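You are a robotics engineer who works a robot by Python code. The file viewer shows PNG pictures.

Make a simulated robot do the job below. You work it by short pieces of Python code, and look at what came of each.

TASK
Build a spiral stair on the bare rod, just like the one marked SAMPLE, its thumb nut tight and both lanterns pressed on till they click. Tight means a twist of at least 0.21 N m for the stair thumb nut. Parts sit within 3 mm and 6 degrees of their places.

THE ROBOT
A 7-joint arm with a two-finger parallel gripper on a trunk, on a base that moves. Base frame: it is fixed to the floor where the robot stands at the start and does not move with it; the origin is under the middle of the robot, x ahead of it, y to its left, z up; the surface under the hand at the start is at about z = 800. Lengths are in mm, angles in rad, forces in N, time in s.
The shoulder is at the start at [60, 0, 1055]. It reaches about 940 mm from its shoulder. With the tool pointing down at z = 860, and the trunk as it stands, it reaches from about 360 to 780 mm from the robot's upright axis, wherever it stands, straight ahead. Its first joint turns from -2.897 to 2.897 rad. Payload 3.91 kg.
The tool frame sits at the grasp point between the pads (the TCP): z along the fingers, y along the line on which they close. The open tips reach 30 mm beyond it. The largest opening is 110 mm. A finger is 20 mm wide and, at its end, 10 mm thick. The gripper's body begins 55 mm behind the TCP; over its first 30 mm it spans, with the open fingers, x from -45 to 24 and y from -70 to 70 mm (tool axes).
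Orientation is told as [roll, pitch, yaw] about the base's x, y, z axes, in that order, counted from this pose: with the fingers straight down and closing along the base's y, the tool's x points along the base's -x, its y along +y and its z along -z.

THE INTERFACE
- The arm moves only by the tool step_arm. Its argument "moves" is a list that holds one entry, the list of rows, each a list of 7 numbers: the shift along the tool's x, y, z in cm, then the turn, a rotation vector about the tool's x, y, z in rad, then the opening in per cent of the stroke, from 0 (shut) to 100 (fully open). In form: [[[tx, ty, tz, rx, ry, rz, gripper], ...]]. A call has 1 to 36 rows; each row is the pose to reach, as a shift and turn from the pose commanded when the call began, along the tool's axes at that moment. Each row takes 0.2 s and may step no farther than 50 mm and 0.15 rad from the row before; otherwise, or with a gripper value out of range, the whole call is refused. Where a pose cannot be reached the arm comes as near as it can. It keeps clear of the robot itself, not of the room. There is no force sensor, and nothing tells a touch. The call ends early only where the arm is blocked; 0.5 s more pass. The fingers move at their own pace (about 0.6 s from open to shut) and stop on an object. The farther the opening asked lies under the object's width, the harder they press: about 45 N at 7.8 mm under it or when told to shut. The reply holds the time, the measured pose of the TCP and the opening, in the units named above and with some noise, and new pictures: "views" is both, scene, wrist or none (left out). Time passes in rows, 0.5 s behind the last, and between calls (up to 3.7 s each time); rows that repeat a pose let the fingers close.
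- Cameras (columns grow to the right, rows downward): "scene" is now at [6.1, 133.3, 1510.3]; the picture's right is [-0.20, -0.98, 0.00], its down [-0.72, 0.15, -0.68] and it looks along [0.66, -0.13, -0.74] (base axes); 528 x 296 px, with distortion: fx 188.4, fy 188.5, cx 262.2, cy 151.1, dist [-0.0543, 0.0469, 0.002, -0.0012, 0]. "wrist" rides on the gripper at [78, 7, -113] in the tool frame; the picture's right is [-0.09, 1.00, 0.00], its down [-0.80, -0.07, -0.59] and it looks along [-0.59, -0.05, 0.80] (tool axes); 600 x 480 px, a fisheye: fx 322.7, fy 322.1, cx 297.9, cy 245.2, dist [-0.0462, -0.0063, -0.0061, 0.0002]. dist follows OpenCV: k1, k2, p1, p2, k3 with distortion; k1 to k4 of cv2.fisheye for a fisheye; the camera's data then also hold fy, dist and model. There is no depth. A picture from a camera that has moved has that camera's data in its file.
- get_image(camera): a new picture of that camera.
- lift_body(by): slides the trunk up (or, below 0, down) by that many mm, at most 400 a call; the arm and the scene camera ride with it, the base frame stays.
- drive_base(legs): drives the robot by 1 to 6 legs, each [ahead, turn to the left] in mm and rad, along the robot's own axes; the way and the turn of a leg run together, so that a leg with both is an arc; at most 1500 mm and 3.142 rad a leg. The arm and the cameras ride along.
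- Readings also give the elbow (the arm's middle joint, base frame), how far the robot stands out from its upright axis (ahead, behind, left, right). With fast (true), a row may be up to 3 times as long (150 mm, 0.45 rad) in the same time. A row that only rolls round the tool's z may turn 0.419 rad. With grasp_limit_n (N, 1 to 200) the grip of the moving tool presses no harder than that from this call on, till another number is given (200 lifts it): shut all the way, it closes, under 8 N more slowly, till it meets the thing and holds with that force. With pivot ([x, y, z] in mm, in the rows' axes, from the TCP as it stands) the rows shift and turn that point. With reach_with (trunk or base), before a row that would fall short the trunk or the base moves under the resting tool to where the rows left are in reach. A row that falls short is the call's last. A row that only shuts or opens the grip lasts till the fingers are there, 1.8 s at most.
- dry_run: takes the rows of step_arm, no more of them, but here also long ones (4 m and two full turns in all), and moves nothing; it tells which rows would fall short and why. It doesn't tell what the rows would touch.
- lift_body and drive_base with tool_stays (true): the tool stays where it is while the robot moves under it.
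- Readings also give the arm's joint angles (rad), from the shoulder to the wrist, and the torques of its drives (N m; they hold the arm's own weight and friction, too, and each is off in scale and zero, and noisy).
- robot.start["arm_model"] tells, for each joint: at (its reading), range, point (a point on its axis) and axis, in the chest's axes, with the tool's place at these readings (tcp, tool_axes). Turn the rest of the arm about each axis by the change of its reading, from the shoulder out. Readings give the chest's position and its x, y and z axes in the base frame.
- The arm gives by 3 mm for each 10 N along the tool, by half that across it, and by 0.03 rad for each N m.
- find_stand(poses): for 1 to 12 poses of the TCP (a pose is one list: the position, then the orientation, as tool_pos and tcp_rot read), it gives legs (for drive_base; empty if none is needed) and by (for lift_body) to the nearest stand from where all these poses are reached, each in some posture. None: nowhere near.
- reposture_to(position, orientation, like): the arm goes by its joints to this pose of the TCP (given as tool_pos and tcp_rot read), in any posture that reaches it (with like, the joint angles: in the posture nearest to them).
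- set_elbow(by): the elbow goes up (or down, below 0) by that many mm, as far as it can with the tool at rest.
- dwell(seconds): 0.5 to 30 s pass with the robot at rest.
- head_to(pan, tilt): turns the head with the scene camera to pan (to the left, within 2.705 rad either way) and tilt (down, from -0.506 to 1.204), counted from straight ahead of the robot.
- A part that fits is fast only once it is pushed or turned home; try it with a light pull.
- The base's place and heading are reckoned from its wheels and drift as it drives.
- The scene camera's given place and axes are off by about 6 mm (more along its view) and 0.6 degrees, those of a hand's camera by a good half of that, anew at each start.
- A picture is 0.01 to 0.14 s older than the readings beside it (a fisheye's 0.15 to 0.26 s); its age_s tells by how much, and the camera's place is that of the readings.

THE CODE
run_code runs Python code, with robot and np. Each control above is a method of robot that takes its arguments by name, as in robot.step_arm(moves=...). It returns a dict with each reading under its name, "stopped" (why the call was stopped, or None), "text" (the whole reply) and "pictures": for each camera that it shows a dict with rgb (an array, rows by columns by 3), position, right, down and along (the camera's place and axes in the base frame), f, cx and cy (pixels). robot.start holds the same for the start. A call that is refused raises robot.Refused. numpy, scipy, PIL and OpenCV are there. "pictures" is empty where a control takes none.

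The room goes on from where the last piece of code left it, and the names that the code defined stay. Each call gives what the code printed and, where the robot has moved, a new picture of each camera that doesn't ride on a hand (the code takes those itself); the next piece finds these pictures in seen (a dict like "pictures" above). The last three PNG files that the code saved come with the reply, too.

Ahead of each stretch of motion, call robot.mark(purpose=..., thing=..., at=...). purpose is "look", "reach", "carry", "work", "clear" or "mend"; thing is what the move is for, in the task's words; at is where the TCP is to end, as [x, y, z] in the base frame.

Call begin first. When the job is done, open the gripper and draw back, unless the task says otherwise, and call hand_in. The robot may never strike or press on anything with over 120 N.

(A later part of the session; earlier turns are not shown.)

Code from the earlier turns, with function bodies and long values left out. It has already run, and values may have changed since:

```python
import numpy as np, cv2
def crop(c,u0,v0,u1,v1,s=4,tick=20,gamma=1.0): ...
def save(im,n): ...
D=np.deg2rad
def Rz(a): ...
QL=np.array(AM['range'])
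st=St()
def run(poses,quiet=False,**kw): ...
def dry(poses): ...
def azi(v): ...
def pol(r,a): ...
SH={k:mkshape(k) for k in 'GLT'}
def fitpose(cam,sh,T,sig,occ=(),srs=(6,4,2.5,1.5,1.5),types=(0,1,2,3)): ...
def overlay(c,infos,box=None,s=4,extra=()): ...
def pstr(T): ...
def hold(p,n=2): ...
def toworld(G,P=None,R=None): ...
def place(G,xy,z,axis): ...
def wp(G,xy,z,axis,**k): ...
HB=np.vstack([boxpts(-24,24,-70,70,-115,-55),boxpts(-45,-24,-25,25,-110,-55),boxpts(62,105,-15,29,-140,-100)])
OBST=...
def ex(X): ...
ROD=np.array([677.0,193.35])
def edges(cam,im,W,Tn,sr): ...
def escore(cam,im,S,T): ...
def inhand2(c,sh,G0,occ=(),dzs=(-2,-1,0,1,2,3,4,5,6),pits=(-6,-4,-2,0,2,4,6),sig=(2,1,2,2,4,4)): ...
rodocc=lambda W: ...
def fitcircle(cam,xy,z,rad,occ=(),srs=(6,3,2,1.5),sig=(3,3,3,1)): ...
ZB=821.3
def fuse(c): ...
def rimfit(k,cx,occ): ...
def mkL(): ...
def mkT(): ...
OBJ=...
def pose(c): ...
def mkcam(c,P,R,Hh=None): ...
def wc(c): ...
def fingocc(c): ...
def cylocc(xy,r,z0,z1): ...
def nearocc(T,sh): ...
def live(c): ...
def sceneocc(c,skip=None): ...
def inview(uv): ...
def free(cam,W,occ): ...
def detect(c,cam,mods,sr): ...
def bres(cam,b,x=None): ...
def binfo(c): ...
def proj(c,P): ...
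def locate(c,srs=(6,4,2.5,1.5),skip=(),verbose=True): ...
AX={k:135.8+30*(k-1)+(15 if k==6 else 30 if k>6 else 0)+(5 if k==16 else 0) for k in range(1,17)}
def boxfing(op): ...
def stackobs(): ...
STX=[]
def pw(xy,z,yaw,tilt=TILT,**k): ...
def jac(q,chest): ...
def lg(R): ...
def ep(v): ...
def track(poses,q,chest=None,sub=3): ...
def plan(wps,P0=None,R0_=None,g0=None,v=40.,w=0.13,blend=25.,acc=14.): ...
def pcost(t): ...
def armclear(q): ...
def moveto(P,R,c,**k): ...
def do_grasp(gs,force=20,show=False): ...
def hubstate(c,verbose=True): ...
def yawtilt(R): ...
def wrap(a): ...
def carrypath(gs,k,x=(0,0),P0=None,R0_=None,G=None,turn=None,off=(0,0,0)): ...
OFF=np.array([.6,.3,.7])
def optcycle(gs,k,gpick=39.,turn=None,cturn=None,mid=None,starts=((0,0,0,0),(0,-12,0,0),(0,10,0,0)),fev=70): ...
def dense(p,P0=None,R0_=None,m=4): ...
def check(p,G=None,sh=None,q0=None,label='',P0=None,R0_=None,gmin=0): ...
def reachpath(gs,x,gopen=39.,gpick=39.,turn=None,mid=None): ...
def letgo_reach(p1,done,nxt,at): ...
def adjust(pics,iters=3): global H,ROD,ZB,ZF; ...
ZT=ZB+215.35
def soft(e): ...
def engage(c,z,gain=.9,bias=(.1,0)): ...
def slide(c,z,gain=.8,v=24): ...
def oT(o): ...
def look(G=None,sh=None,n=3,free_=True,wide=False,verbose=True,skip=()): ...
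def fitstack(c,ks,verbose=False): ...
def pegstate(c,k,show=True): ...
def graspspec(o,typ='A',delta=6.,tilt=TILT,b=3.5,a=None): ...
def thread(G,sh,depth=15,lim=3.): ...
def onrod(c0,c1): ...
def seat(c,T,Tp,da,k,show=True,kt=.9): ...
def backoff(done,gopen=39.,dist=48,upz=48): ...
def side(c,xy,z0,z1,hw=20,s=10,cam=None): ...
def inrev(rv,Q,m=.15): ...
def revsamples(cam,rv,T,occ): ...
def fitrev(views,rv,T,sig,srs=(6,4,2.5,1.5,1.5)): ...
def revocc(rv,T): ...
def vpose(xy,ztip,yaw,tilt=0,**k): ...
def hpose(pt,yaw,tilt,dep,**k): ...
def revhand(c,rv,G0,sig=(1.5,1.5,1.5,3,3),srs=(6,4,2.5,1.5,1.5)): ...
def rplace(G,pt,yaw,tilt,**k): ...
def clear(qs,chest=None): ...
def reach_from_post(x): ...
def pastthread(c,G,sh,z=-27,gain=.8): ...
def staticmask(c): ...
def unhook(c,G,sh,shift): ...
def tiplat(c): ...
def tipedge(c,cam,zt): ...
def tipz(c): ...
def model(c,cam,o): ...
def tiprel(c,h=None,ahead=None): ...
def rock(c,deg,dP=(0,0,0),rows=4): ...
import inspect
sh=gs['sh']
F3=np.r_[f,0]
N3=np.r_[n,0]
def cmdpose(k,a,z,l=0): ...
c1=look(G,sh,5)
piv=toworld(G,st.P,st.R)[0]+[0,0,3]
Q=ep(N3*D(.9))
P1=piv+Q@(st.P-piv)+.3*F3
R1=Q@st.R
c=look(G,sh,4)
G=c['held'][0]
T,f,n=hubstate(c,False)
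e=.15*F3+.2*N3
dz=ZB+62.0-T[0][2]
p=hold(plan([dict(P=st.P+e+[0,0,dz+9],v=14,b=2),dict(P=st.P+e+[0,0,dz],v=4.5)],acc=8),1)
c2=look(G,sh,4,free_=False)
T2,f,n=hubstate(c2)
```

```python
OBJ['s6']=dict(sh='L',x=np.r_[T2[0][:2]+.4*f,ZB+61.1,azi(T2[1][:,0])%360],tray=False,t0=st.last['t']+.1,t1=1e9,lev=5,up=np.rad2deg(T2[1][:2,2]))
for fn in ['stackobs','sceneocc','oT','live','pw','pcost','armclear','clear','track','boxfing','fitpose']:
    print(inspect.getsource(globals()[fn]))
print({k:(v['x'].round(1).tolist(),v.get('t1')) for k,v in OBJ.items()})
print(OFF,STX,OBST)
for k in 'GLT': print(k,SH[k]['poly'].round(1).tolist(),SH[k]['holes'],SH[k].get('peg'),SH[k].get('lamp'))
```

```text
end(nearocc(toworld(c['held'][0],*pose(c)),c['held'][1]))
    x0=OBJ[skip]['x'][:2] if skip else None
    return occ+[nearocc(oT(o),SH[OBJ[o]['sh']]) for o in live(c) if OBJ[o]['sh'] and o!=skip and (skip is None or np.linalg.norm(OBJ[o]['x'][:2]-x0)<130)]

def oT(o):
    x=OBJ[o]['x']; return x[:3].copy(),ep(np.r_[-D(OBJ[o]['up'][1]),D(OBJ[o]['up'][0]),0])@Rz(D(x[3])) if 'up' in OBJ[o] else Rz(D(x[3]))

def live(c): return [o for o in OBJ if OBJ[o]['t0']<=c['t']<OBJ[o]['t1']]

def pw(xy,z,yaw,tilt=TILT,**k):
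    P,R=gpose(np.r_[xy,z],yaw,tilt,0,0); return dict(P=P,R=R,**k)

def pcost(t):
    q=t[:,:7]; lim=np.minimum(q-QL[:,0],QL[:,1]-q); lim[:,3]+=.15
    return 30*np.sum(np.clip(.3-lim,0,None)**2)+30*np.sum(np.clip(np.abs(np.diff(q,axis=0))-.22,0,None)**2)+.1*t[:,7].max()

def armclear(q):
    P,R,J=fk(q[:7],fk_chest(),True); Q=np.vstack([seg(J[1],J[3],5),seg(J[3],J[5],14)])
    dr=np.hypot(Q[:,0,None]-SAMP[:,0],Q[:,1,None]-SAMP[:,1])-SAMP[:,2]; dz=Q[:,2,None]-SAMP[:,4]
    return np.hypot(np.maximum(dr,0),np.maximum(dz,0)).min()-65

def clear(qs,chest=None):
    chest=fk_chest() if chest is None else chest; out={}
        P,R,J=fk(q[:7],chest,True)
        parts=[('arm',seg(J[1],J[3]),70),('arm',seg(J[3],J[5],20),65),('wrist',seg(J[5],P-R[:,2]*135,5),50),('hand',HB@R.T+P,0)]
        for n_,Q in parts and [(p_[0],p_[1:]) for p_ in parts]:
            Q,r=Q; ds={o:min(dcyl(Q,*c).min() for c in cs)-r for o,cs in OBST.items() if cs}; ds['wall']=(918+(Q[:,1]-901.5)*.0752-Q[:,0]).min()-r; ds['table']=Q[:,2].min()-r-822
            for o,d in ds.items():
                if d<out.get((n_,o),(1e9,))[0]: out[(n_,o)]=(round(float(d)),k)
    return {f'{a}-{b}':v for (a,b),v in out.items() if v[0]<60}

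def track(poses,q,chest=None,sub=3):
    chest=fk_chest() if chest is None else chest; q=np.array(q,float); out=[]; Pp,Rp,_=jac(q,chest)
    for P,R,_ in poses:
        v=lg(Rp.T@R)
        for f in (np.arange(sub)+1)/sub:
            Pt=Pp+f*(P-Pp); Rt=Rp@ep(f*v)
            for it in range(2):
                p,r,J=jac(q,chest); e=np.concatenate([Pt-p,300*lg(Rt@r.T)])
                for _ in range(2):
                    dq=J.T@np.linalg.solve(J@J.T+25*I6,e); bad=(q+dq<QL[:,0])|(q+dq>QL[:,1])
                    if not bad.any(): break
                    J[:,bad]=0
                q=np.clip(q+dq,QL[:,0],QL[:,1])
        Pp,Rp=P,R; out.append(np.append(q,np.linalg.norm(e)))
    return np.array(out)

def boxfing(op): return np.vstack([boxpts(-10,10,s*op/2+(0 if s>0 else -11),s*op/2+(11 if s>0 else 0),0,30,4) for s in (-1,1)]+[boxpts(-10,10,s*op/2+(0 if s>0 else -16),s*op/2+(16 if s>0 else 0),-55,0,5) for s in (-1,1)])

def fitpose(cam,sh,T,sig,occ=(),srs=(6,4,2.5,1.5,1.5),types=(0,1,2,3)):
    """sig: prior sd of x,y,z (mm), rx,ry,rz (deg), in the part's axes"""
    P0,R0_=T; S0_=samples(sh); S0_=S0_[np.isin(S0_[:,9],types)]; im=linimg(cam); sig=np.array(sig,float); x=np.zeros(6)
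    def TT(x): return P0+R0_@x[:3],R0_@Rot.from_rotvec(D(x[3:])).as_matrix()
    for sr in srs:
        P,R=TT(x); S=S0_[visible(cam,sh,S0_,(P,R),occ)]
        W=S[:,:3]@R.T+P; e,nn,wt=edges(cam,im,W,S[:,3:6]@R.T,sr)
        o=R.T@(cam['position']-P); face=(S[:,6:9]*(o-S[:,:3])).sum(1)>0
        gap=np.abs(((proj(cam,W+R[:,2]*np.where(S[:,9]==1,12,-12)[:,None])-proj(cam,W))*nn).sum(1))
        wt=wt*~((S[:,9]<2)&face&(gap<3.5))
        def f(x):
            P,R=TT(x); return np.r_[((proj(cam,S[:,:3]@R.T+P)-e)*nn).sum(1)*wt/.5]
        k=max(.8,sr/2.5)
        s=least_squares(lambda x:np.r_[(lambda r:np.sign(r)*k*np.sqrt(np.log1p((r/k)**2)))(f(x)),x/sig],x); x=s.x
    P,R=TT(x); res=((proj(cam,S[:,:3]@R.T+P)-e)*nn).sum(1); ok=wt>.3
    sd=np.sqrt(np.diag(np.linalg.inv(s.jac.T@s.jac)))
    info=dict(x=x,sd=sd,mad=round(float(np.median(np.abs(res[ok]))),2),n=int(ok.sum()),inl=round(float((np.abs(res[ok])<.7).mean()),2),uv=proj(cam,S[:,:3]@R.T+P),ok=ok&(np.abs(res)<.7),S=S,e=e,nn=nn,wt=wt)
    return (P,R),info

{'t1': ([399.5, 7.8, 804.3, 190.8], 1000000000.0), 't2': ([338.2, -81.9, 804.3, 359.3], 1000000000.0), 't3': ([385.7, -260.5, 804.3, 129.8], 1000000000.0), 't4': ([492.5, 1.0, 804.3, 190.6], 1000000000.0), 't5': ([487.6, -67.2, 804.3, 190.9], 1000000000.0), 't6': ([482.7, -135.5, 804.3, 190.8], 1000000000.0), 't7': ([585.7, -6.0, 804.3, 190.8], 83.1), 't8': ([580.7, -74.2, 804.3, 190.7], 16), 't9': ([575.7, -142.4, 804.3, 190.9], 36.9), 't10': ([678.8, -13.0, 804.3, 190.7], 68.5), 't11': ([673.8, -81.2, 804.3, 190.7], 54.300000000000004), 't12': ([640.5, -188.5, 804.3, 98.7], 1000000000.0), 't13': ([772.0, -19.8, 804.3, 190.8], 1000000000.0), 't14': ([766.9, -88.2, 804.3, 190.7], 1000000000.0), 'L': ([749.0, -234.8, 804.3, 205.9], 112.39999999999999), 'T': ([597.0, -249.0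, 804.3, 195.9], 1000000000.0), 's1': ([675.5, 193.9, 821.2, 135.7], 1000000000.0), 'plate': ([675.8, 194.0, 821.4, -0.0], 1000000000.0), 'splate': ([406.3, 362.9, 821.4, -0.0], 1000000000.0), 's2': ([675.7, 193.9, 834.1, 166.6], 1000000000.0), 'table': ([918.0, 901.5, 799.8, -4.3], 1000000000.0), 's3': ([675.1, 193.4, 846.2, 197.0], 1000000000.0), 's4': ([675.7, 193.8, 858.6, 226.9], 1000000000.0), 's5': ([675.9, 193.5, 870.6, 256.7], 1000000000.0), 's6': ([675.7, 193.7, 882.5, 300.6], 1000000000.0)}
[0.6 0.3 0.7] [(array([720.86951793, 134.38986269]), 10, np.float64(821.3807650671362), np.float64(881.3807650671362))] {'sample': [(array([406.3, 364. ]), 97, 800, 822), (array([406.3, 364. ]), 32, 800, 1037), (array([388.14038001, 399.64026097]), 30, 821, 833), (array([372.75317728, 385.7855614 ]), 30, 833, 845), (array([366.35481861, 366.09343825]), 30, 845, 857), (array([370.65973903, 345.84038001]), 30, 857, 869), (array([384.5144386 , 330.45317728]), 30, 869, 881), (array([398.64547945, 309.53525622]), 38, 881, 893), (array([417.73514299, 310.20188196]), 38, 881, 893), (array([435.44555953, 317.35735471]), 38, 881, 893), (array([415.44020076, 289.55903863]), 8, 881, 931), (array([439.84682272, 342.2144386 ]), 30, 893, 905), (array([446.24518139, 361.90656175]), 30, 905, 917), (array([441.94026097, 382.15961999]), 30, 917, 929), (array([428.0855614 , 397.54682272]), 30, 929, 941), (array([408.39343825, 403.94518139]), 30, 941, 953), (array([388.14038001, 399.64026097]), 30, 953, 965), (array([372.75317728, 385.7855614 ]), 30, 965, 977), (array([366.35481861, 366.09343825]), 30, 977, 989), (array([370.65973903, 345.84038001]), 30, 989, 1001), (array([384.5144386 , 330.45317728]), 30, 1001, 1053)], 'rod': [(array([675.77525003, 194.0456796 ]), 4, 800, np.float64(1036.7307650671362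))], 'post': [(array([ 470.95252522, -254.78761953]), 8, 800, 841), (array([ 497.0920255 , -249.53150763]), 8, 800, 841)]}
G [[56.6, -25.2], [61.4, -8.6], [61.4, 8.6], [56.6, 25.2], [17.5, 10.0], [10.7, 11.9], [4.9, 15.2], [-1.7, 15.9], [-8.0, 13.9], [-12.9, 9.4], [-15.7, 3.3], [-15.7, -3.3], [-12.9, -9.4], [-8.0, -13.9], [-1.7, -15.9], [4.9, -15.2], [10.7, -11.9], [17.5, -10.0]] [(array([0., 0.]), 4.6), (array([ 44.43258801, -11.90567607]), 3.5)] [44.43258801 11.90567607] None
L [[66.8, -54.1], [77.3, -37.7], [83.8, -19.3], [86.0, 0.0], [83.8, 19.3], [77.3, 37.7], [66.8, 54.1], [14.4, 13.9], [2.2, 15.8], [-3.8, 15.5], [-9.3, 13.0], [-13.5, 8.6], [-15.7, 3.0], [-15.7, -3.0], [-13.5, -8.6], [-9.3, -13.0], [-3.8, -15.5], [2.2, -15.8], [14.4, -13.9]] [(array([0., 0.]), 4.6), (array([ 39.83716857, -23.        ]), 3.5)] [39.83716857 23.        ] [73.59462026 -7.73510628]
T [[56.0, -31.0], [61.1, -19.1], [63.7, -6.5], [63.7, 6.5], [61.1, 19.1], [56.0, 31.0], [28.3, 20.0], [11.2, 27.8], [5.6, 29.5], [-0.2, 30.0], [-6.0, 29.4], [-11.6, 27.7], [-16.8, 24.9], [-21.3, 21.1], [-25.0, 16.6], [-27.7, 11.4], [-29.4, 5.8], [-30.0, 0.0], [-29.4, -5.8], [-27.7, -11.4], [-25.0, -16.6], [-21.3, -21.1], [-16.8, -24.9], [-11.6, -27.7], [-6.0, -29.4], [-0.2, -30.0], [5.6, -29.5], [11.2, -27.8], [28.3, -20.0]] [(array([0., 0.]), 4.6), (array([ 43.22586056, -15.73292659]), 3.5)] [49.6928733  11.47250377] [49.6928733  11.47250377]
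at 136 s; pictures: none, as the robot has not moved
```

```python
import contextlib,time,itertools
@contextlib.contextmanager
def virt(P,R,q,g=0.):
    sv=(st.P,st.R,st.g,st.last); st.P,st.R,st.g=P,R,g; st.last=dict(st.last); st.last['joint angles']=list(q)
    try: yield
    finally: st.P,st.R,st.g,st.last=sv
print(QL.round(2).tolist())
def simcycle(state,o,typ,dl,k,turn=None,cturn=None,x=(0,0,0,0),tilt=40.):
    gs_=graspspec(o,typ,dl,tilt)
    with virt(*state):
        p1=reachpath(gs_,x[:2],turn=turn); ta=track(p1,state[2],sub=2)
        p2=carrypath(gs_,k,x[2:],gs_['P'],gs_['R'],turn=cturn,off=OFF); tb=track(p2,ta[-1,:7],sub=2)
        Pd,Rd=place(gs_['G'],ROD,ZT,AX[k]); p3=plan([wp(gs_['G'],ROD,ZB+12*(k-1),AX[k])],P0=Pd,R0_=Rd,g0=0.); tc_=track(p3,tb[-1,:7],sub=2)
    t=np.vstack([ta,tb,tc_]); lim=np.minimum(t[:,:7]-QL[:,0],QL[:,1]-t[:,:7]).min(0)
    ac=min(armclear(q) for q in t[::3]); 
    return (p3[-1][0],p3[-1][1],tc_[-1,:7]),dict(rows=len(p1)+len(p2),err=t[:,7].max().round(1),lim=(lim.min().round(2),int(lim.argmin())+1),step=np.abs(np.diff(t[:,:7],axis=0)).max().round(2),samp=round(ac),pick=ta[-1,:7].round(2),end=tc_[-1,:7].round(2))
S0=(st.P.copy(),st.R.copy(),np.array(st.last['joint angles']))
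t_=time.time()
for o,dl,ct_ in (('t3',0,None),('t3',15,None),('t1',-18,None),('t1',-18,-205),('t4',-18,-205)):
    s,i=simcycle(S0,o,'B',dl,7,cturn=ct_); print(o,dl,ct_,i)
print(time.time()-t_)
```

```text
[[-2.86, 2.86], [-1.47, 2.06], [-2.57, 2.57], [0.03, 2.57], [-2.86, 2.86], [-2.01, 2.01], [-3.0, 3.0]]
t3 0 None {'rows': 46, 'err': np.float64(4.3), 'lim': (np.float64(0.0), 7), 'step': np.float64(0.5), 'samp': 65, 'pick': array([ 0.78,  0.89,  0.08,  1.61,  0.05,  1.34, -3.  ]), 'end': array([-0.98,  0.84, -0.75,  1.74,  0.25,  0.2 ,  0.58])}
t3 15 None {'rows': 46, 'err': np.float64(3.6), 'lim': (np.float64(0.0), 7), 'step': np.float64(0.43), 'samp': 100, 'pick': array([ 0.85,  0.91,  0.29,  1.6 , -0.21,  1.37, -3.  ]), 'end': array([-0.73,  0.71, -0.46,  1.81,  0.09,  0.03,  0.36])}
t1 -18 None {'rows': 43, 'err': np.float64(736.2), 'lim': (np.float64(0.0), 2), 'step': np.float64(5.65), 'samp': 46, 'pick': array([ 0.13,  0.77,  0.14,  1.9 , -0.01,  1.17, -3.  ]), 'end': array([-0.84,  0.82, -0.5 ,  1.59,  2.6 , -0.51, -1.59])}
t1 -18 -205 {'rows': 50, 'err': np.float64(3.8), 'lim': (np.float64(0.0), 7), 'step': np.float64(0.46), 'samp': 43, 'pick': array([ 0.13,  0.77,  0.14,  1.9 , -0.01,  1.17, -3.  ]), 'end': array([-1.15,  1.07, -1.05,  1.59,  0.5 ,  0.51,  0.76])}
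t4 -18 -205 {'rows': 48, 'err': np.float64(3.4), 'lim': (np.float64(0.0), 7), 'step': np.float64(0.38), 'samp': 23, 'pick': array([ 0.11,  0.92,  0.13,  1.53, -0.02,  1.39, -3.  ]), 'end': array([-1.16,  1.09, -1.09,  1.59,  0.57,  0.52,  0.71])}
0.520695686340332
at 136 s; pictures: none, as the robot has not moved
```

```python
print([j['range'] for j in robot.start['arm_model']['joints']] if 'joints' in robot.start['arm_model'] else robot.start['arm_model'])
def simopt(state,o,typ,dl,k,turn=None,cturn=None,tilt=40.):
    gs_=graspspec(o,typ,dl,tilt)
    with virt(*state):
        print(k,o,typ,dl,end=' '); x=optcycle(gs_,k,turn=turn,cturn=cturn,starts=((0,0,0,0),(0,-12,0,0)),fev=60)
    s,i=simcycle(state,o,typ,dl,k,turn,cturn,x,tilt); print('      ',{k_:(v if not hasattr(v,'tolist') else v.tolist()) for k_,v in i.items() if k_ not in('pick','end')}); return s
t_=time.time()
s=simopt(S0,'t3','B',-10,7); s=simopt(s,'t12','B',5,8); s=simopt(s,'t4','B',-22,9)
print()
s=simopt(S0,'t4','B',-22,7,cturn=-205); s=simopt(s,'t12','B',5,8); s=simopt(s,'t3','B',-15,9)
print(time.time()-t_)
```

```text
{'at': [0.21939, -0.06161, -0.13945, 1.99474, -0.00908, 1.20794, -0.35535], 'range': [[-2.86234, 2.86234], [-1.46608, 2.05949], [-2.56563, 2.56563], [0.03491, 2.56563], [-2.86234, 2.86234], [-2.00713, 2.00713], [-3.00197, 3.00197]], 'point': [[60.0, 0.0, -159.9], [60.0, 0.0, 0.1], [53.1, 1.5, 113.8], [72.5, -8.2, 381.6], [183.1, -49.7, 377.2], [391.7, -127.1, 292.7], [391.7, -127.1, 222.7]], 'axis': [[0.0, 0.0, -1.0], [0.2177, 0.976, 0.0], [-0.0601, 0.0134, 0.9981], [0.351, 0.9363, 0.0086], [0.8764, -0.3253, -0.3551], [0.348, 0.9375, 0.0001], [-0.0001, 0.0002, -1.0]], 'slides': [False, False, False, False, False, False, False], 'tcp': [391.7, -127.0, 87.7], 'tool_axes': [[-1.0, 0.0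, 0.0001], [0.0, 1.0, 0.0002], [-0.0001, 0.0002, -1.0]]}
7 t3 B -10 cost 32.10 x [-15. -13.   9.  17.] [ 0.73  0.88 -0.05  1.63  0.22  1.33 -3.  ] [-1.11  0.72 -0.98  1.55  0.14  0.62  0.76] [-1.05  0.93 -0.86  1.66  0.23  0.34  0.81] sample 45
       {'rows': 47, 'err': 2.5, 'lim': (np.float64(0.0), 7), 'step': 0.35, 'samp': 62}
8 t12 B 5 cost 1.39 x [  0. -19.   1.   1.] [ 0.75  1.34  0.74  0.82 -0.16  1.54 -2.14] [-0.2   0.41  0.11  1.73  0.01  0.3  -0.08] [-0.21  0.62  0.1   1.84  0.   -0.01 -0.09] sample 48
       {'rows': 44, 'err': 2.6, 'lim': (np.float64(0.45), 6), 'step': 0.25, 'samp': 45}
9 t4 B -22 cost 1.78 x [ -0. -12.   0.   0.] [ 0.7   1.31  1.14  1.54 -0.73  1.63 -2.32] [ 0.04  0.44  0.41  1.73 -0.25  0.32  0.07] [-0.12  0.61  0.2   1.83 -0.32  0.02  0.14] sample 152
       {'rows': 54, 'err': 2.5, 'lim': (np.float64(0.35), 6), 'step': 0.25, 'samp': 152}

7 t4 B -22 cost 30.05 x [-3. -4.  5. 11.] [ 0.11  0.92  0.09  1.54  0.04  1.38 -2.99] [-1.19  0.94 -1.24  1.44  0.41  0.83  0.78] [-1.16  1.12 -1.1   1.56  0.52  0.58  0.82] sample 20
       {'rows': 48, 'err': 4.8, 'lim': (np.float64(0.01), 7), 'step': 0.29, 'samp': 20}
8 t12 B 5 cost 3.32 x [  0. -15.   2.   1.] [ 0.69  1.29  0.54  0.82  0.03  1.53 -2.22] [-0.29  0.41 -0.01  1.73  0.17  0.31 -0.21] [-0.21  0.62  0.1   1.84  0.19 -0.01 -0.28] sample 27
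       {'rows': 46, 'err': 2.8, 'lim': (np.float64(0.46), 6), 'step': 0.26, 'samp': 20}
9 t3 B -15 cost 1.61 x [  1. -20.  -1.   0.] [ 1.4   1.13  0.93  1.65 -0.47  1.38 -2.3 ] [ 0.1   0.46  0.45  1.71 -0.02  0.33 -0.28] [ 0.05  0.64  0.39  1.82 -0.06  0.05 -0.3 ] sample 152
       {'rows': 42, 'err': 1.9, 'lim': (np.float64(0.47), 4), 'step': 0.26, 'samp': 152}
49.84269690513611
at 136 s; pictures: none, as the robot has not moved
```

```python
for dl,x in ((-10,(-15,-13)),(-18,(-10,-10)),(-5,(-15,-13))):
    g_=graspspec('t3','B',dl,40.); p1=reachpath(g_,x); p1=p1+plan([dict(P=g_['P'])],P0=p1[-1][0],R0_=p1[-1][1],g0=39.,v=11)
    print(dl,len(p1)); dry(p1); t=track(p1,st.last['joint angles']); print(t[::3].round(2)); 
print(st.last["joints allow a turn about the tool's z of"])
```

```text
-10 25
every row is in reach
[[-0.26  1.15 -0.37  0.88  0.91  1.58 -2.27  0.  ]
 [-0.18  1.18 -0.37  0.71  0.9   1.7  -2.21  0.21]
 [-0.18  0.97 -0.45  1.12  0.85  1.57 -2.38  0.47]
 [-0.17  0.79 -0.54  1.53  0.8   1.37 -2.56  0.26]
 [-0.05  0.74 -0.59  1.73  0.75  1.31 -2.78  0.21]
 [ 0.25  0.77 -0.47  1.73  0.58  1.36 -3.    0.21]
 [ 0.69  0.81 -0.09  1.64  0.24  1.37 -3.    0.13]
 [ 0.73  0.88 -0.05  1.63  0.22  1.33 -3.    0.01]
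 [ 0.74  0.91 -0.04  1.62  0.22  1.3  -3.    0.  ]]
-18 25
every row is in reach
[[-0.26  1.15 -0.37  0.88  0.91  1.58 -2.27  0.  ]
 [-0.18  1.18 -0.37  0.71  0.9   1.7  -2.21  0.21]
 [-0.17  0.98 -0.44  1.11  0.85  1.58 -2.39  0.46]
 [-0.14  0.8  -0.52  1.51  0.81  1.4  -2.58  0.25]
 [-0.02  0.75 -0.58  1.71  0.77  1.35 -2.79  0.21]
 [ 0.26  0.77 -0.49  1.74  0.63  1.37 -2.98  0.51]
 [ 0.64  0.81 -0.21  1.67  0.38  1.37 -3.    0.1 ]
 [ 0.69  0.87 -0.16  1.66  0.36  1.32 -3.    0.  ]
 [ 0.7   0.9  -0.14  1.65  0.35  1.29 -3.    0.  ]]
-5 25
every row is in reach
[[-0.26  1.15 -0.37  0.88  0.91  1.58 -2.27  0.  ]
 [-0.18  1.18 -0.37  0.71  0.9   1.7  -2.21  0.21]
 [-0.18  0.97 -0.44  1.11  0.84  1.58 -2.39  0.47]
 [-0.17  0.8  -0.54  1.52  0.79  1.38 -2.58  0.25]
 [-0.05  0.74 -0.58  1.71  0.73  1.32 -2.81  0.21]
 [ 0.28  0.76 -0.4   1.71  0.51  1.35 -3.    0.65]
 [ 0.72  0.82 -0.02  1.63  0.16  1.38 -3.    0.14]
 [ 0.75  0.88  0.01  1.62  0.14  1.33 -3.    0.  ]
 [ 0.76  0.91  0.02  1.61  0.13  1.31 -3.    0.  ]]
[5.236, -0.873]
at 136 s; pictures: scene
```

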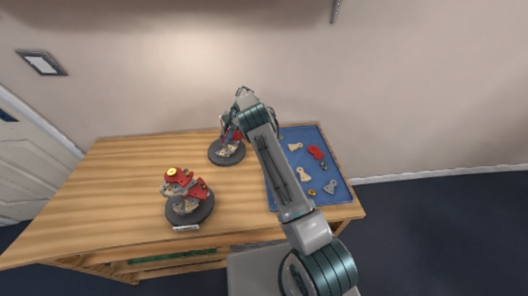

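```python
st.nut_on=True   # no rod-tip term in the camera fix
PHI=4.
def fn_of(R):
    f=-R[:2,0]/np.linalg.norm(R[:2,0]); return np.r_[f,0],np.r_[-f[1],f[0],0]
def wpt(G,xy,z,axis,phi=0.,**k):
    P,R=place(G,xy,z,axis); f,n=fn_of(R); R=ep(n*D(phi))@R
    return dict(P=np.r_[xy,z]-R@G[0],R=R,**k)
def carrypath(gs,k,x=(0,0),P0=None,R0_=None,G=None,turn=None,off=(0,0,0)):
    G=gs['G'] if G is None else G; P0=st.P if P0 is None else P0; R0_=st.R if R0_ is None else R0_; ph=gs.get('phi',PHI)
    T0=toworld(G,P0,R0_); a0=azi(T0[1][:,0]); da=wrap(AX[k]-a0) if turn is None else turn; dv=T0[0][:2]-ROD; u=dv/np.linalg.norm(dv)
    m=wp(G,.5*(T0[0][:2]+ROD+u*75),.5*(T0[0][2]+45+ZT+22),a0+.45*da+x[0],b=80); Q=ep(m['R'][:,1]*D(x[1])); hubp=m['P']+m['R']@G[0]; m['R']=Q@m['R']; m['P']=hubp-m['R']@G[0]
    rr=75 if gs['sh']['kind']!='L' else 95
    w=[dict(P=P0+[0,0,45],b=35),m,wpt(G,ROD+u*rr,ZT+24,a0+.9*da,.6*ph,b=60),wpt(G,ROD-off[:2],ZT+17,AX[k],ph,b=10),wpt(G,ROD-off[:2],ZT+4.5-off[2],AX[k],ph,v=9)]
    return plan(w,P0=P0,R0_=R0_,g0=0.)
def thread2(G,sh,sgn=1,exc=1.2,zend=-27.,lim=3.):
    """onto the tip, then down the thread leaning lightly on it, which centres the tipped hole's lower lip over the shoulder"""
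    c0=look(G,sh,4); G=c0['held'][0]; T,f,n=hubstate(c0); h=T[0][2]-ZT
    assert np.linalg.norm(T[0][:2]-ROD)<lim and c0['hi']['inl']>.75 and h>1.5 and np.sqrt(np.diag(c0['cov']))[:3].max()<.5
    e=np.r_[(ROD-T[0][:2])*.9,0]; F=np.r_[f,0]*sgn
    zs=[(h-1,0),(.7,0),(-3,0),(-9,.2),(-15,.7),(-19.5,1),(-22.5,1),(-25,1),(zend-.8,.8)]
    run(hold([(st.P+e+F*exc*a+[0,0,z-h],st.R,st.g) for z,a in zs],1),quiet=True)
    c=look(G,sh,4,verbose=False); G=c['held'][0]; T,f,n=hubstate(c); ok=onrod(c0,c) and T[0][2]<ZT-24.5
    try: print('rod above the underside',tiprel(c,ahead=0.)[1],'lat',tiplat(c))
    except Exception as ex: print(ex)
    save(overlay(c,[c['hi']],box=(230,150,350,270),s=4),'t.png')
    print('passed' if ok else 'NOT PAST'); return c,G,ok
def slide2(c,k,z,up=(0,0),v=24,rest=1):
    G,sh=c['held']; T,f,n=hubstate(c,False); up=np.array(up,float)
    Rt=ep(np.r_[-up[1],up[0],0])@Rz(D(AX[k])); R=Rt@G[1].T; xy=ROD+.1*f-up*6
    w1=moveto(np.r_[xy,T[0][2]-8]-R@G[0],R,c); w2=moveto(np.r_[xy,z]-R@G[0],R,c)
    p=hold(plan([dict(P=w1['P'],R=w1['R'],v=7,b=2),dict(P=w2['P'],v=v)] if z<T[0][2]-10 else [dict(P=w2['P'],R=w2['R'],v=6)],acc=8),rest)
    return p
def bodyrod(P,R):
    Q=HB@R.T+P; m=Q[:,2]<ZT+2
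    return (np.linalg.norm(Q[m,:2]-ROD,axis=1)-4).min() if m.any() else 99
gs=graspspec('t3','B',-4,40.5); k=7
x=optcycle(gs,k,starts=((-15,-13,9,17),(-10,-10,0,0)),fev=60)
p1=reachpath(gs,x[:2]); q1=check(p1,label='reach'); dry(p1)
p2=carrypath(gs,k,x[2:],gs['P'],gs['R'],off=OFF); q2=check(p2,gs['G'],gs['sh'],q0=q1,label='carry',P0=gs['P'],R0_=gs['R'])
p3=plan([wp(gs['G'],ROD,ZB+12*(k-1),AX[k])],P0=p2[-1][0],R0_=p2[-1][1],g0=0.); q3=check(p3,gs['G'],None,q0=q2,label='down',P0=p2[-1][0],R0_=p2[-1][1]); print(armclear(q2),armclear(q3))
```

```text
cost 31.24 x [-33.  -8.  14.  13.] [ 0.77  0.89  0.04  1.61  0.11  1.34 -2.99] [-0.98  0.63 -0.79  1.55  0.04  0.61  0.7 ] [-0.99  0.86 -0.76  1.72  0.08  0.24  0.82] sample 56
reach 22 rows; end q [ 0.76  0.89  0.02  1.61  0.12  1.34 -3.  ] max step 0.22 ik err 1.3 limit margin 0.00 (j7) {'arm-wall': (21, 4), 'wrist-rod': (41, 0), 'wrist-wall': (36, 4), 'hand-wall': (49, 4)}
     fing-rod 17 17 17 19 29 41 57 84 . . . . . . . . . . . . . .
     fing-stack 0 -1 1 4 22 32 29 31 51 81 . . . . . . . . . . . .
     fing-tray 63 63 69 82 . . . . 96 91 86 80 74 67 60 53 46 40 34 23 8 2
     body-rod 6 7 14 29 48 65 82 . . . . . . . . . . . . . . .
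every row is in reach
carry 25 rows; end q [-0.99  0.63 -0.8   1.55  0.06  0.61  0.68] max step 0.36 ik err 1.0 limit margin 0.00 (j7) {}
     fing-rod . . . . . . . . . . . . . . . . . 93 75 59 36 23 21 17 13
     fing-tray -11 -3 18 39 54 69 83 98 . . . . . . . . . . . . . . . . .
     body-tray 24 34 56 80 . . . . . . . . . . . . . . . . . . . . .
     held-rod . . . . . . . . . . . . . . . . 81 64 49 41 38 19 17 15 12
     held-tray -11 -7 14 35 48 60 73 86 . . . . . . . . . . . . . . . . .
down 7 rows; end q [-1.    0.86 -0.77  1.72  0.12  0.24  0.79] max step 0.09 ik err 0.2 limit margin 0.85 (j4) {'arm-sample': (55, 6), 'wrist-rod': (47, 5)}
     fing-rod 11 11 11 11 11 11 11
     fing-stack . . 89 52 22 7 2
     body-rod 85 70 46 18 9 10 11
171.63269469952021 55.219079584516834
at 136 s; pictures: scene
```

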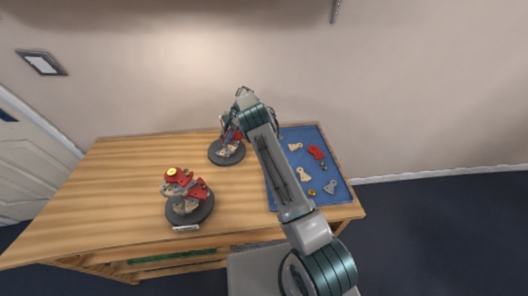

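```python
def reachpath(gs,x,gopen=39.,gpick=39.,turn=None,mid=None):
    y0,t0=yawtilt(st.R); cor=st.P+st.R@[10,0,30]; dy=wrap(gs['yaw']-y0) if turn is None else turn; tg=gs['P']+gs['R']@[10,0,30]
    bd,bdir,bz,by=gs.get('back',(56,0,56,0)); back=cor[:2]-pol(bd,y0+bdir); z1=cor[2]+bz; gpick=gs.get('gpick',gpick)
    if mid is None:
        mid=.5*(back+tg[:2])
        if np.linalg.norm(mid-ROD)<130: mid=ROD+(mid-ROD)/np.linalg.norm(mid-ROD)*130
        mid=np.r_[mid,max(.5*(z1+tg[2]+45)+10,895)]
    w=[pw(back,z1,y0+by,t0,b=min(28,bd*.5),v=30,g=gopen),pw(mid[:2],mid[2],y0+.5*dy+x[0],.5*(t0+gs['tilt'])+x[1],b=90,g=gpick),dict(P=gs['P']+[0,0,50],R=gs['R'],b=28),dict(P=gs['P']+[0,0,17],v=16)]
    return [(st.P,st.R,gopen)]+plan(w,g0=gopen)
gs['back']=(46,-8,44,-6)
p1=reachpath(gs,(-10,-8)); q1=check(p1,label='reach'); dry(p1)
for xx in ((14,13),(8,8),(0,0)):
    p2=carrypath(gs,k,xx,gs['P'],gs['R'],off=OFF); q2=check(p2,gs['G'],gs['sh'],q0=q1,label='carry',P0=gs['P'],R0_=gs['R'])
    p3=plan([wp(gs['G'],ROD,ZB+12*(k-1),AX[k])],P0=p2[-1][0],R0_=p2[-1][1],g0=0.); q3=track(p3,q2)[-1]; print(xx,armclear(q3))
```

```text
reach 21 rows; end q [ 0.76  0.89  0.02  1.61  0.12  1.34 -3.  ] max step 0.18 ik err 0.5 limit margin 0.00 (j7) {'arm-wall': (38, 3), 'wrist-rod': (41, 0), 'wrist-wall': (53, 3)}
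     fing-rod 17 17 16 17 27 42 68 . . . . . . . . . . . . . .
     fing-stack 0 -1 1 4 19 19 18 37 69 . . . . . . . . . . . .
     fing-tray 63 63 68 81 96 96 92 88 84 80 75 70 64 58 52 45 40 34 23 8 2
     body-rod 6 7 14 30 49 67 92 . . . . . . . . . . . . . .
every row is in reach
carry 25 rows; end q [-0.99  0.63 -0.8   1.55  0.06  0.61  0.68] max step 0.36 ik err 1.0 limit margin 0.00 (j7) {}
     fing-rod . . . . . . . . . . . . . . . . . 93 75 59 36 23 21 17 13
     fing-tray -11 -3 18 39 54 69 83 98 . . . . . . . . . . . . . . . . .
     body-tray 24 34 56 80 . . . . . . . . . . . . . . . . . . . . .
     held-rod . . . . . . . . . . . . . . . . 81 63 49 41 38 19 17 15 12
     held-tray -11 -7 14 35 48 60 73 86 . . . . . . . . . . . . . . . . .
(14, 13) 55.25281785188302
carry 25 rows; end q [-1.    0.64 -0.82  1.55  0.08  0.61  0.67] max step 0.41 ik err 1.1 limit margin 0.00 (j7) {}
     fing-rod . . . . . . . . . . . . . . . . . 97 76 59 35 23 21 17 13
     fing-tray -11 -3 18 38 52 65 78 92 . . . . . . . . . . . . . . . . .
     body-tray 24 34 55 77 93 . . . . . . . . . . . . . . . . . . . .
     held-rod . . . . . . . . . . . . . . . . 86 67 51 42 37 19 17 15 12
     held-tray -11 -7 14 34 47 59 71 83 96 . . . . . . . . . . . . . . . .
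(8, 8) 54.828962514268895
carry 25 rows; end q [-1.02  0.65 -0.87  1.55  0.14  0.61  0.62] max step 0.51 ik err 1.7 limit margin 0.00 (j7) {}
     fing-rod . . . . . . . . . . . . . . . . . . 79 59 35 23 21 17 13
     fing-tray -11 -3 17 37 49 61 73 85 96 . . . . . . . . . . . . . . . .
     body-tray 24 34 54 74 86 98 . . . . . . . . . . . . . . . . . . .
     held-rod . . . . . . . . . . . . . . . . 96 74 55 42 37 18 17 14 12
     held-tray -11 -7 14 34 46 58 69 81 93 . . . . . . . . . . . . . . . .
(0, 0) 53.58912149433257
at 136 s; pictures: scene
```

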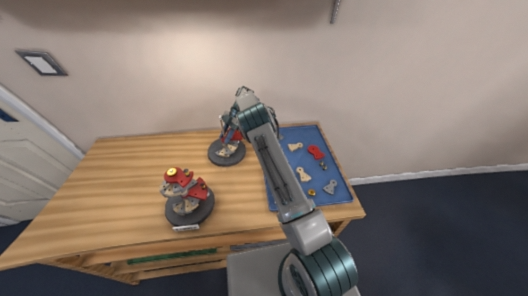

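```python
letgo_reach(p1,'wide landing','grey tread 7',gs['P'])
c=look(); T,i=fitpose(wc(c),gs['sh'],oT(gs['o']),[1,1,.3,.05,.05,1],sceneocc(c,gs['o']),srs=(3,2,1.5)); print(pstr(T),i['mad'],i['inl'],'true-cmd',(pose(c)[0]-st.P).round(2), yawtilt(pose(c)[1]),yawtilt(st.R))
save(overlay(c,binfo(c),box=(0,0,600,320),s=2),'g.png')
```

```text
t 140.7 pos [ 393.4 -272.7  854.6] err [-0.1 -1.3  0.5] rot err [-0.04 -0.03 -0.23] open 42.7 stopped None
   q [0.852, 0.89, 0.152, 1.607, 0.035, 1.339, -2.927] tau [-0.93, -15.08, 1.23, -4.11, 0.19, 0.89, -0.07] chest [-1.1, 0.4, 1054.8]
t 140.7 dp [-3.07 -0.2  -0.94 -0.03  0.01  0.08] sd [0.14 0.21 0.11] t1:97/0.41 t2:28/0.30 t3:202/0.24 t4:144/0.23 t5:156/0.16 t6:191/0.14 T:42/0.13 plate:72/0.16 table:20/0.10  
P [ 386.08 -260.57  804.32] axis 130.15 up [ 0.02 -0.04] 0.22 0.98 true-cmd [-3.23 -0.54 -0.76] (np.float64(125.72502027515138), np.float64(40.433665082968616)) (np.float64(125.82519546417075), np.float64(40.5))
at 141 s; pictures: scene, g.png
```

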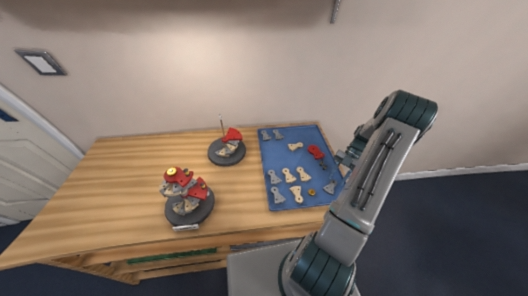

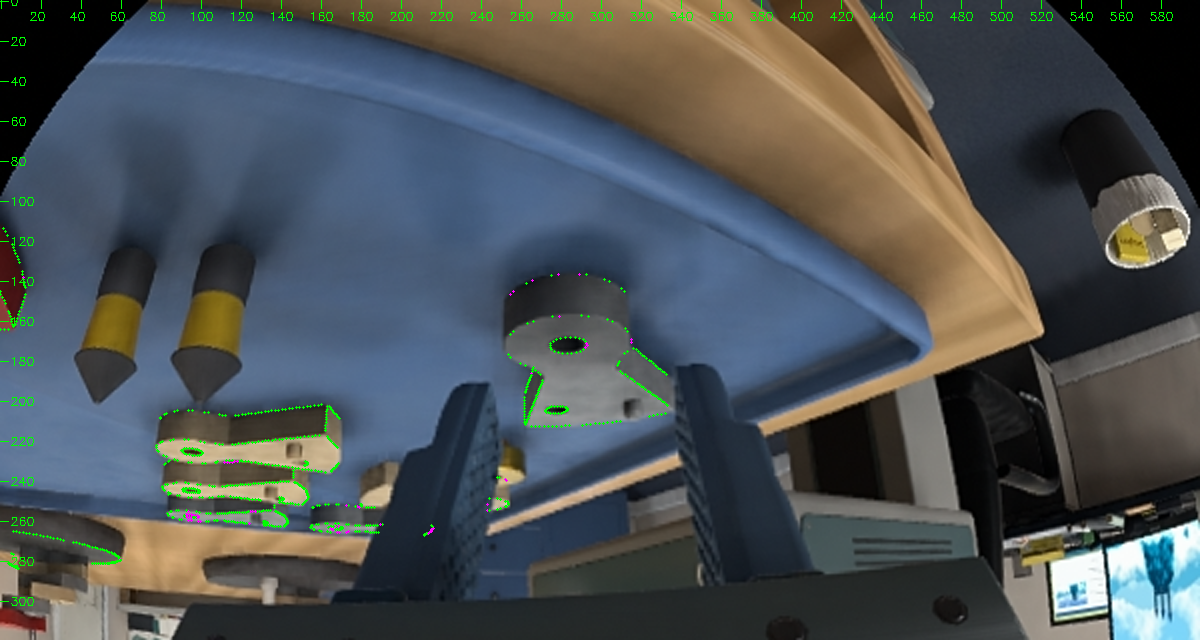

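```python
robot.mark(purpose='reach',thing='grey tread 7',at=gs['P'].tolist())
G=do_grasp(gs,32,show=True); sh=gs['sh']
print('b',(G[1].T@(np.array([10,0,30.])-G[0])).round(2))
p2=carrypath(gs,7,(12,12),G=G,off=np.array([0,0,.7])); q2=check(p2,G,sh,label='carry'); dry(p2)
p3=plan([wp(G,ROD,ZB+12*6,AX[7])],P0=p2[-1][0],R0_=p2[-1][1],g0=0.); q3=check(p3,G,None,q0=q2,label='down',P0=p2[-1][0],R0_=p2[-1][1])
```

```text
t 140.7 dp [-3.07 -0.2  -0.95 -0.02  0.02  0.08] sd [0.14 0.21 0.11] t1:101/0.35 t2:28/0.24 t3:202/0.24 t4:144/0.23 t5:156/0.15 t6:191/0.16 T:42/0.15 plate:74/0.19 table:20/0.09  
t3 seen P [ 386.08 -260.54  804.31] axis 130.16 up [ 0.02 -0.05] map [ 385.7  -260.53  804.27  129.83] 0.23 0.98 true-cmd [-3.24 -0.54 -0.77]
opening 30.5
in hand [10.58  0.26 34.41] moved [ 0.94  0.19 -0.23 -0.15 -0.36 -1.43] fit 0.18 0.96
b [-2.41 -0.15  3.75]
carry 25 rows; end q [-0.85  0.56 -0.59  1.56 -0.16  0.61  0.82] max step 0.37 ik err 0.9 limit margin 0.14 (j7) {}
     fing-rod . . . . . . . . . . . . . . . . . 95 75 59 36 23 22 18 14
     fing-tray -11 -3 19 40 54 68 82 97 . . . . . . . . . . . . . . . . .
     body-tray 24 34 56 80 . . . . . . . . . . . . . . . . . . . . .
     held-rod . . . . . . . . . . . . . . . . 82 64 50 42 37 18 17 15 12
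     held-tray -11 -6 15 35 48 60 73 85 98 . . . . . . . . . . . . . . . .
every row is in reach
down 7 rows; end q [-0.93  0.81 -0.67  1.73 -0.16  0.23  1.01] max step 0.10 ik err 0.2 limit margin 0.84 (j4) {'wrist-rod': (47, 6)}
     fing-rod 11 11 11 11 11 11 11
     fing-stack . . 89 52 22 8 3
     body-rod 85 71 46 18 9 10 11
at 142 s; pictures: scene, g.png, h.png
```

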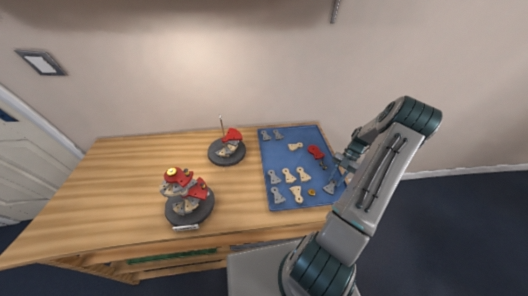

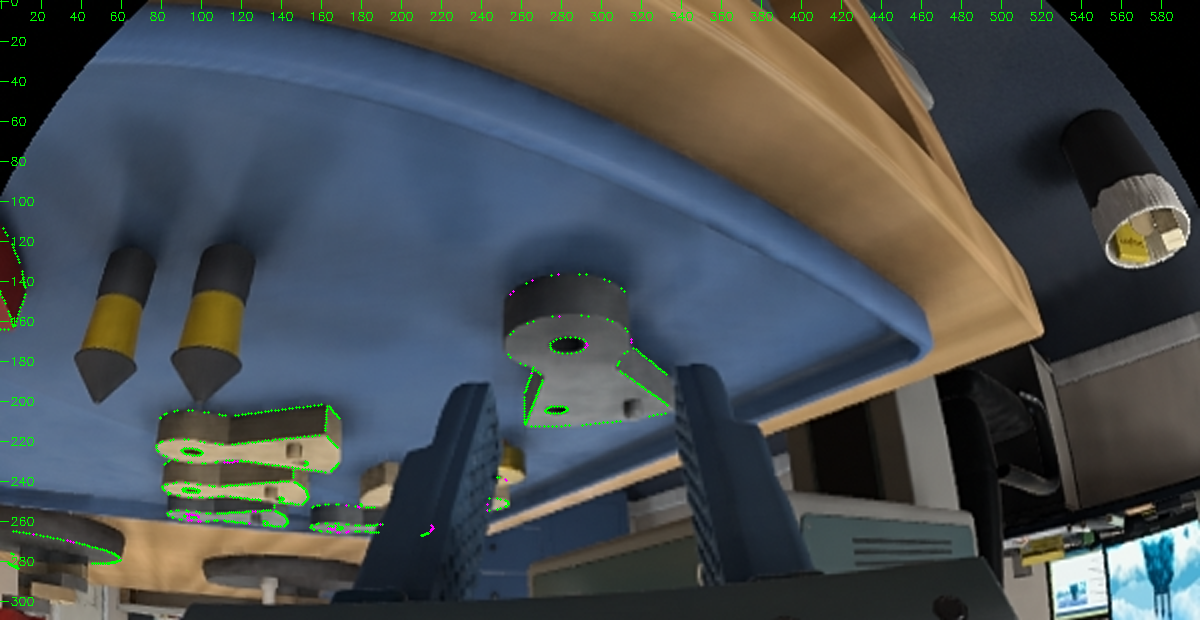

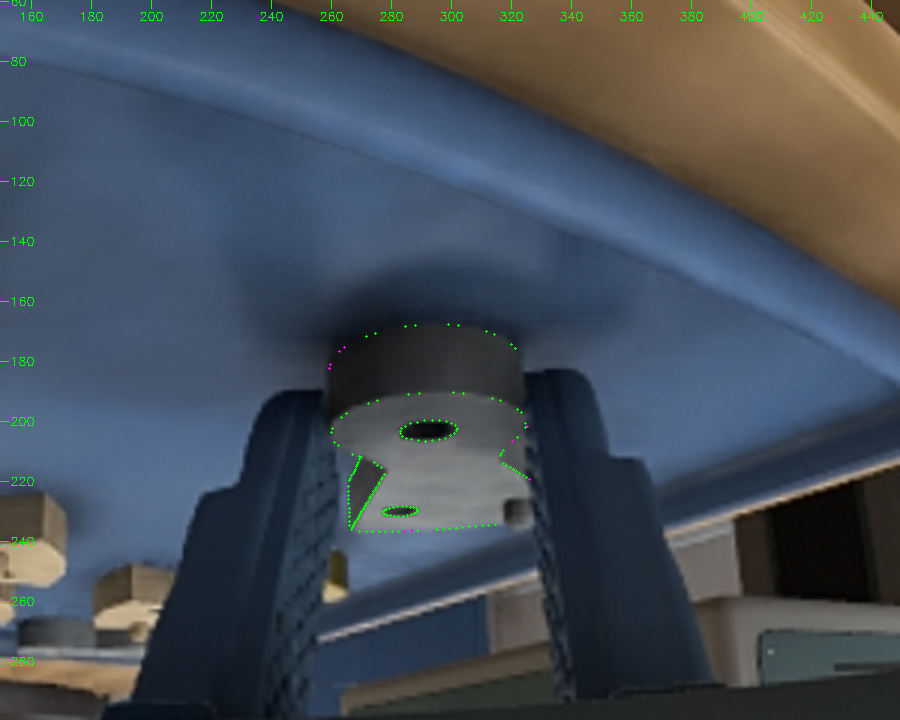

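```python
robot.mark(purpose='carry',thing='grey tread 7',at=place(G,ROD,ZB+72,AX[7])[0].tolist())
run(hold(p2,1))
c=look(G,sh,4); G=c['held'][0]; T,f,n=hubstate(c); print('tau',st.last['joint torques'])
save(overlay(c,[c['hi']]+binfo(c),box=(0,0,600,320),s=2),'a.png')
```

```text
t 147.8 pos [ 664.1  198.2 1074.1] err [-0.4  1.  -0.5] rot err [ 0.17 -0.07  0.11] open 30.4 stopped None
   q [-0.806, 0.545, -0.518, 1.567, -0.236, 0.607, 0.88] tau [-0.24, -13.24, -4.23, -6.57, -0.2, -0.38, -0.12] chest [-0.1, 0.8, 1055.1]
in hand [11.42  0.19 33.64] moved [-1.14 -0.01  0.05  0.26  0.17  0.24] fit 0.18 0.97
t 147.8 dp [ 1.23  0.09  2.19 -0.02 -0.09 -0.06] sd [0.38 0.14 0.33] t12:198/0.12 t13:195/0.12 t14:200/0.13 T:144/0.14 plate:48/0.11 plate:150/0.13 table:216/0.21  
hub: ahead -0.55 (sd 0.38) left 0.35 (sd 0.08) z 1042.76 (tip +6.0) axis 346.04 up [ 3.79 -1.6 ] true-cmd [0.61 0.17 2.08]
tau [-0.24, -13.24, -4.23, -6.57, -0.2, -0.38, -0.12]
at 148 s; pictures: scene, a.png
```

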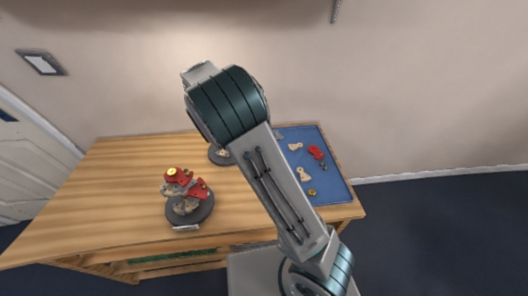

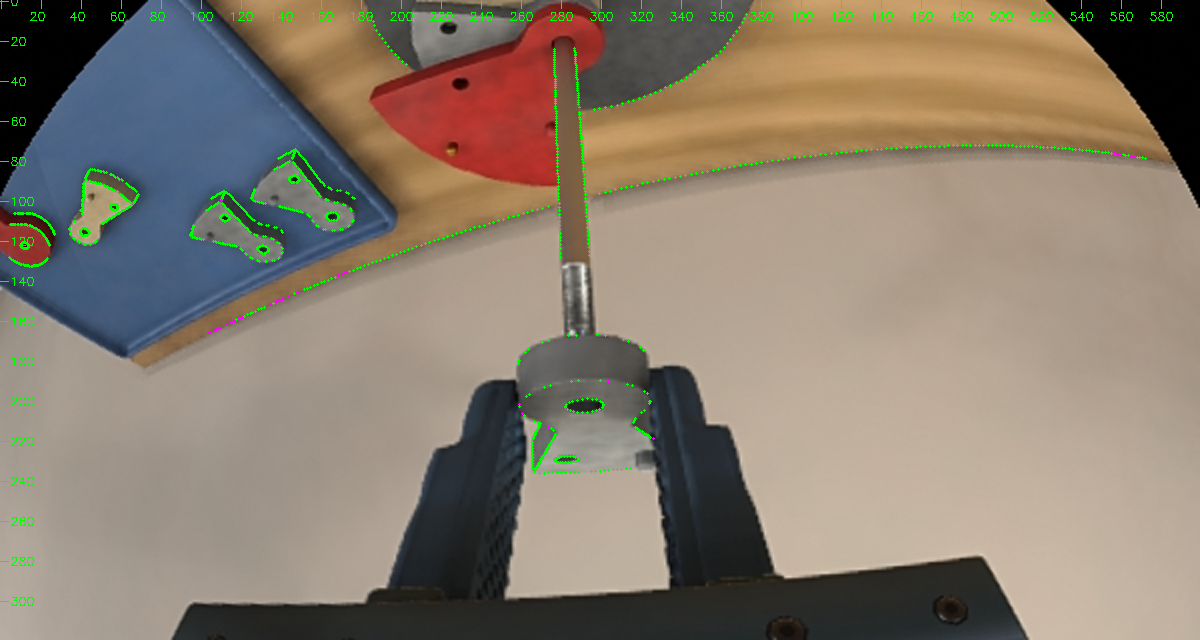

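```python
def thread2(G,sh,sgn=1,exc=1.2,zend=-27.,lim=3.,bias=0.):
    c0=look(G,sh,4,verbose=False); G=c0['held'][0]; T,f,n=hubstate(c0); h=T[0][2]-ZT
    assert np.linalg.norm(T[0][:2]-ROD)<lim and c0['hi']['inl']>.75 and h>1.5 and np.sqrt(np.diag(c0['cov']))[:3].max()<.55
    e=np.r_[(ROD+bias*f-T[0][:2])*.9,0]; F=np.r_[f,0]*sgn
    zs=[(h-1,0),(.7,0),(-3,0),(-9,.2),(-15,.7),(-19.5,1),(-22.5,1),(-25,1),(zend-.8,.8)]
    run(hold([(st.P+e+F*exc*a+[0,0,z-h],st.R,st.g) for z,a in zs],1),quiet=True)
    c=look(G,sh,4,verbose=False); G=c['held'][0]; T,f,n=hubstate(c); ok=onrod(c0,c) and T[0][2]<ZT-24.5
    try: print('rod above the underside',tiprel(c,ahead=0.)[1],'lat',tiplat(c))
    except Exception as ex: print(ex)
    save(overlay(c,[c['hi']],box=(230,150,350,270),s=4),'t.png')
    print('passed' if ok else 'NOT PAST'); return c,G,ok
c,G,ok=thread2(G,sh,bias=-.3)
```

```text
hub: ahead -0.73 (sd 0.38) left 0.35 (sd 0.08) z 1042.84 (tip +6.1) axis 346.08 up [ 3.8  -1.61] true-cmd [0.6  0.16 2.08]
hub: ahead 0.41 (sd 0.37) left -0.21 (sd 0.07) z 1013.74 (tip -23.0) axis 346.18 up [ 3.24 -1.57] true-cmd [-0.04  0.02  6.78]
held back by 4.70 slip [ 0.03 -0.06  0.   -0.08  0.02  0.04] tau [-0.74, -6.95, -0.82, -2.2, 0.34, 0.68, -0.02]
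rod above the underside 22.61 lat (np.float64(-0.3036363296295598), np.float64(3.801837773919904))
NOT PAST
at 150 s; pictures: scene, t.png
```

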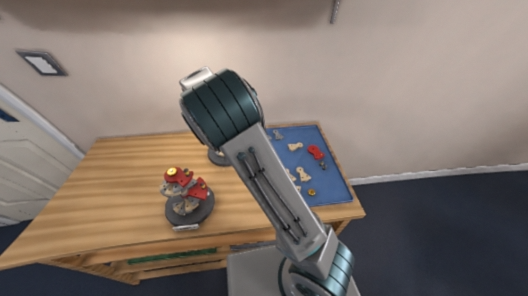

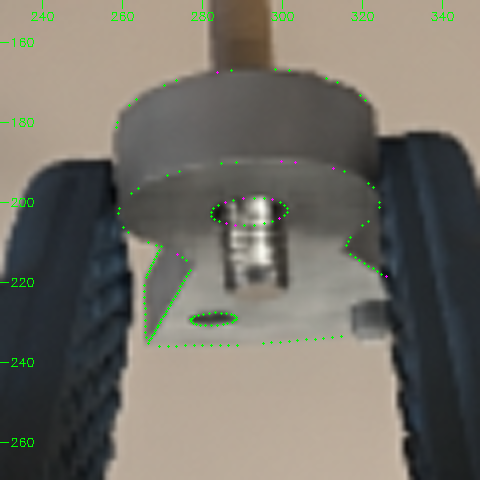

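```python
def feel(c,seq,dphi=0.):
    """seq: (ahead, left, up, share of the untipping) from the present command"""
    G,sh=c['held']; T,f,n=hubstate(c,False); F=np.r_[f,0]; N=np.r_[n,0]; P0,R0c=st.P.copy(),st.R.copy(); piv=toworld(G,P0,R0c)[0]; p=[]
    for a,l,z,k in seq:
        Q=ep(N*D(dphi*k)); p.append((piv+Q@(P0-piv)+a*F+l*N+[0,0,z],Q@R0c,st.g))
    run(hold(p,1),quiet=True)
    c1=look(G,sh,4,verbose=False); T,f,n=hubstate(c1); print('tau',st.last['joint torques'],'slip',(G[1].T@(c1['held'][0][0]-G[0])).round(2))
    try: print('rod above the underside',tiprel(c1,ahead=0.)[1],'lat',tiplat(c1))
    except Exception as ex: print(ex)
    ok=T[0][2]<ZT-24.8; print('passed' if ok else 'NOT PAST'); return c1,c1['held'][0],ok
robot.mark(purpose='work',thing='grey tread 7',at=(st.P+[0,0,-1]).tolist())
c,G,ok=feel(c,[(0,.1,4,.2),(-.6,.3,4,.5),(-1.2,.3,3.4,.8),(-1.8,.3,3,1),(-2.4,.3,2.8,1),(-2.0,.3,1.5,1),(-1.4,.3,-.5,1)],-3.6)
```

```text
hub: ahead 1.07 (sd 0.37) left -0.15 (sd 0.06) z 1013.33 (tip -23.4) axis 346.27 up [-0.82 -0.5 ] true-cmd [ 1.31 -0.68  7.04]
tau [-1.55, -6.74, 0.18, -0.81, 0.53, 1.39, -0.03] slip [ 0.36  0.03 -0.27]
rod above the underside 22.96 lat (np.float64(-0.17401253189326696), np.float64(3.839894968130148))
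NOT PAST
at 152 s; pictures: scene
```

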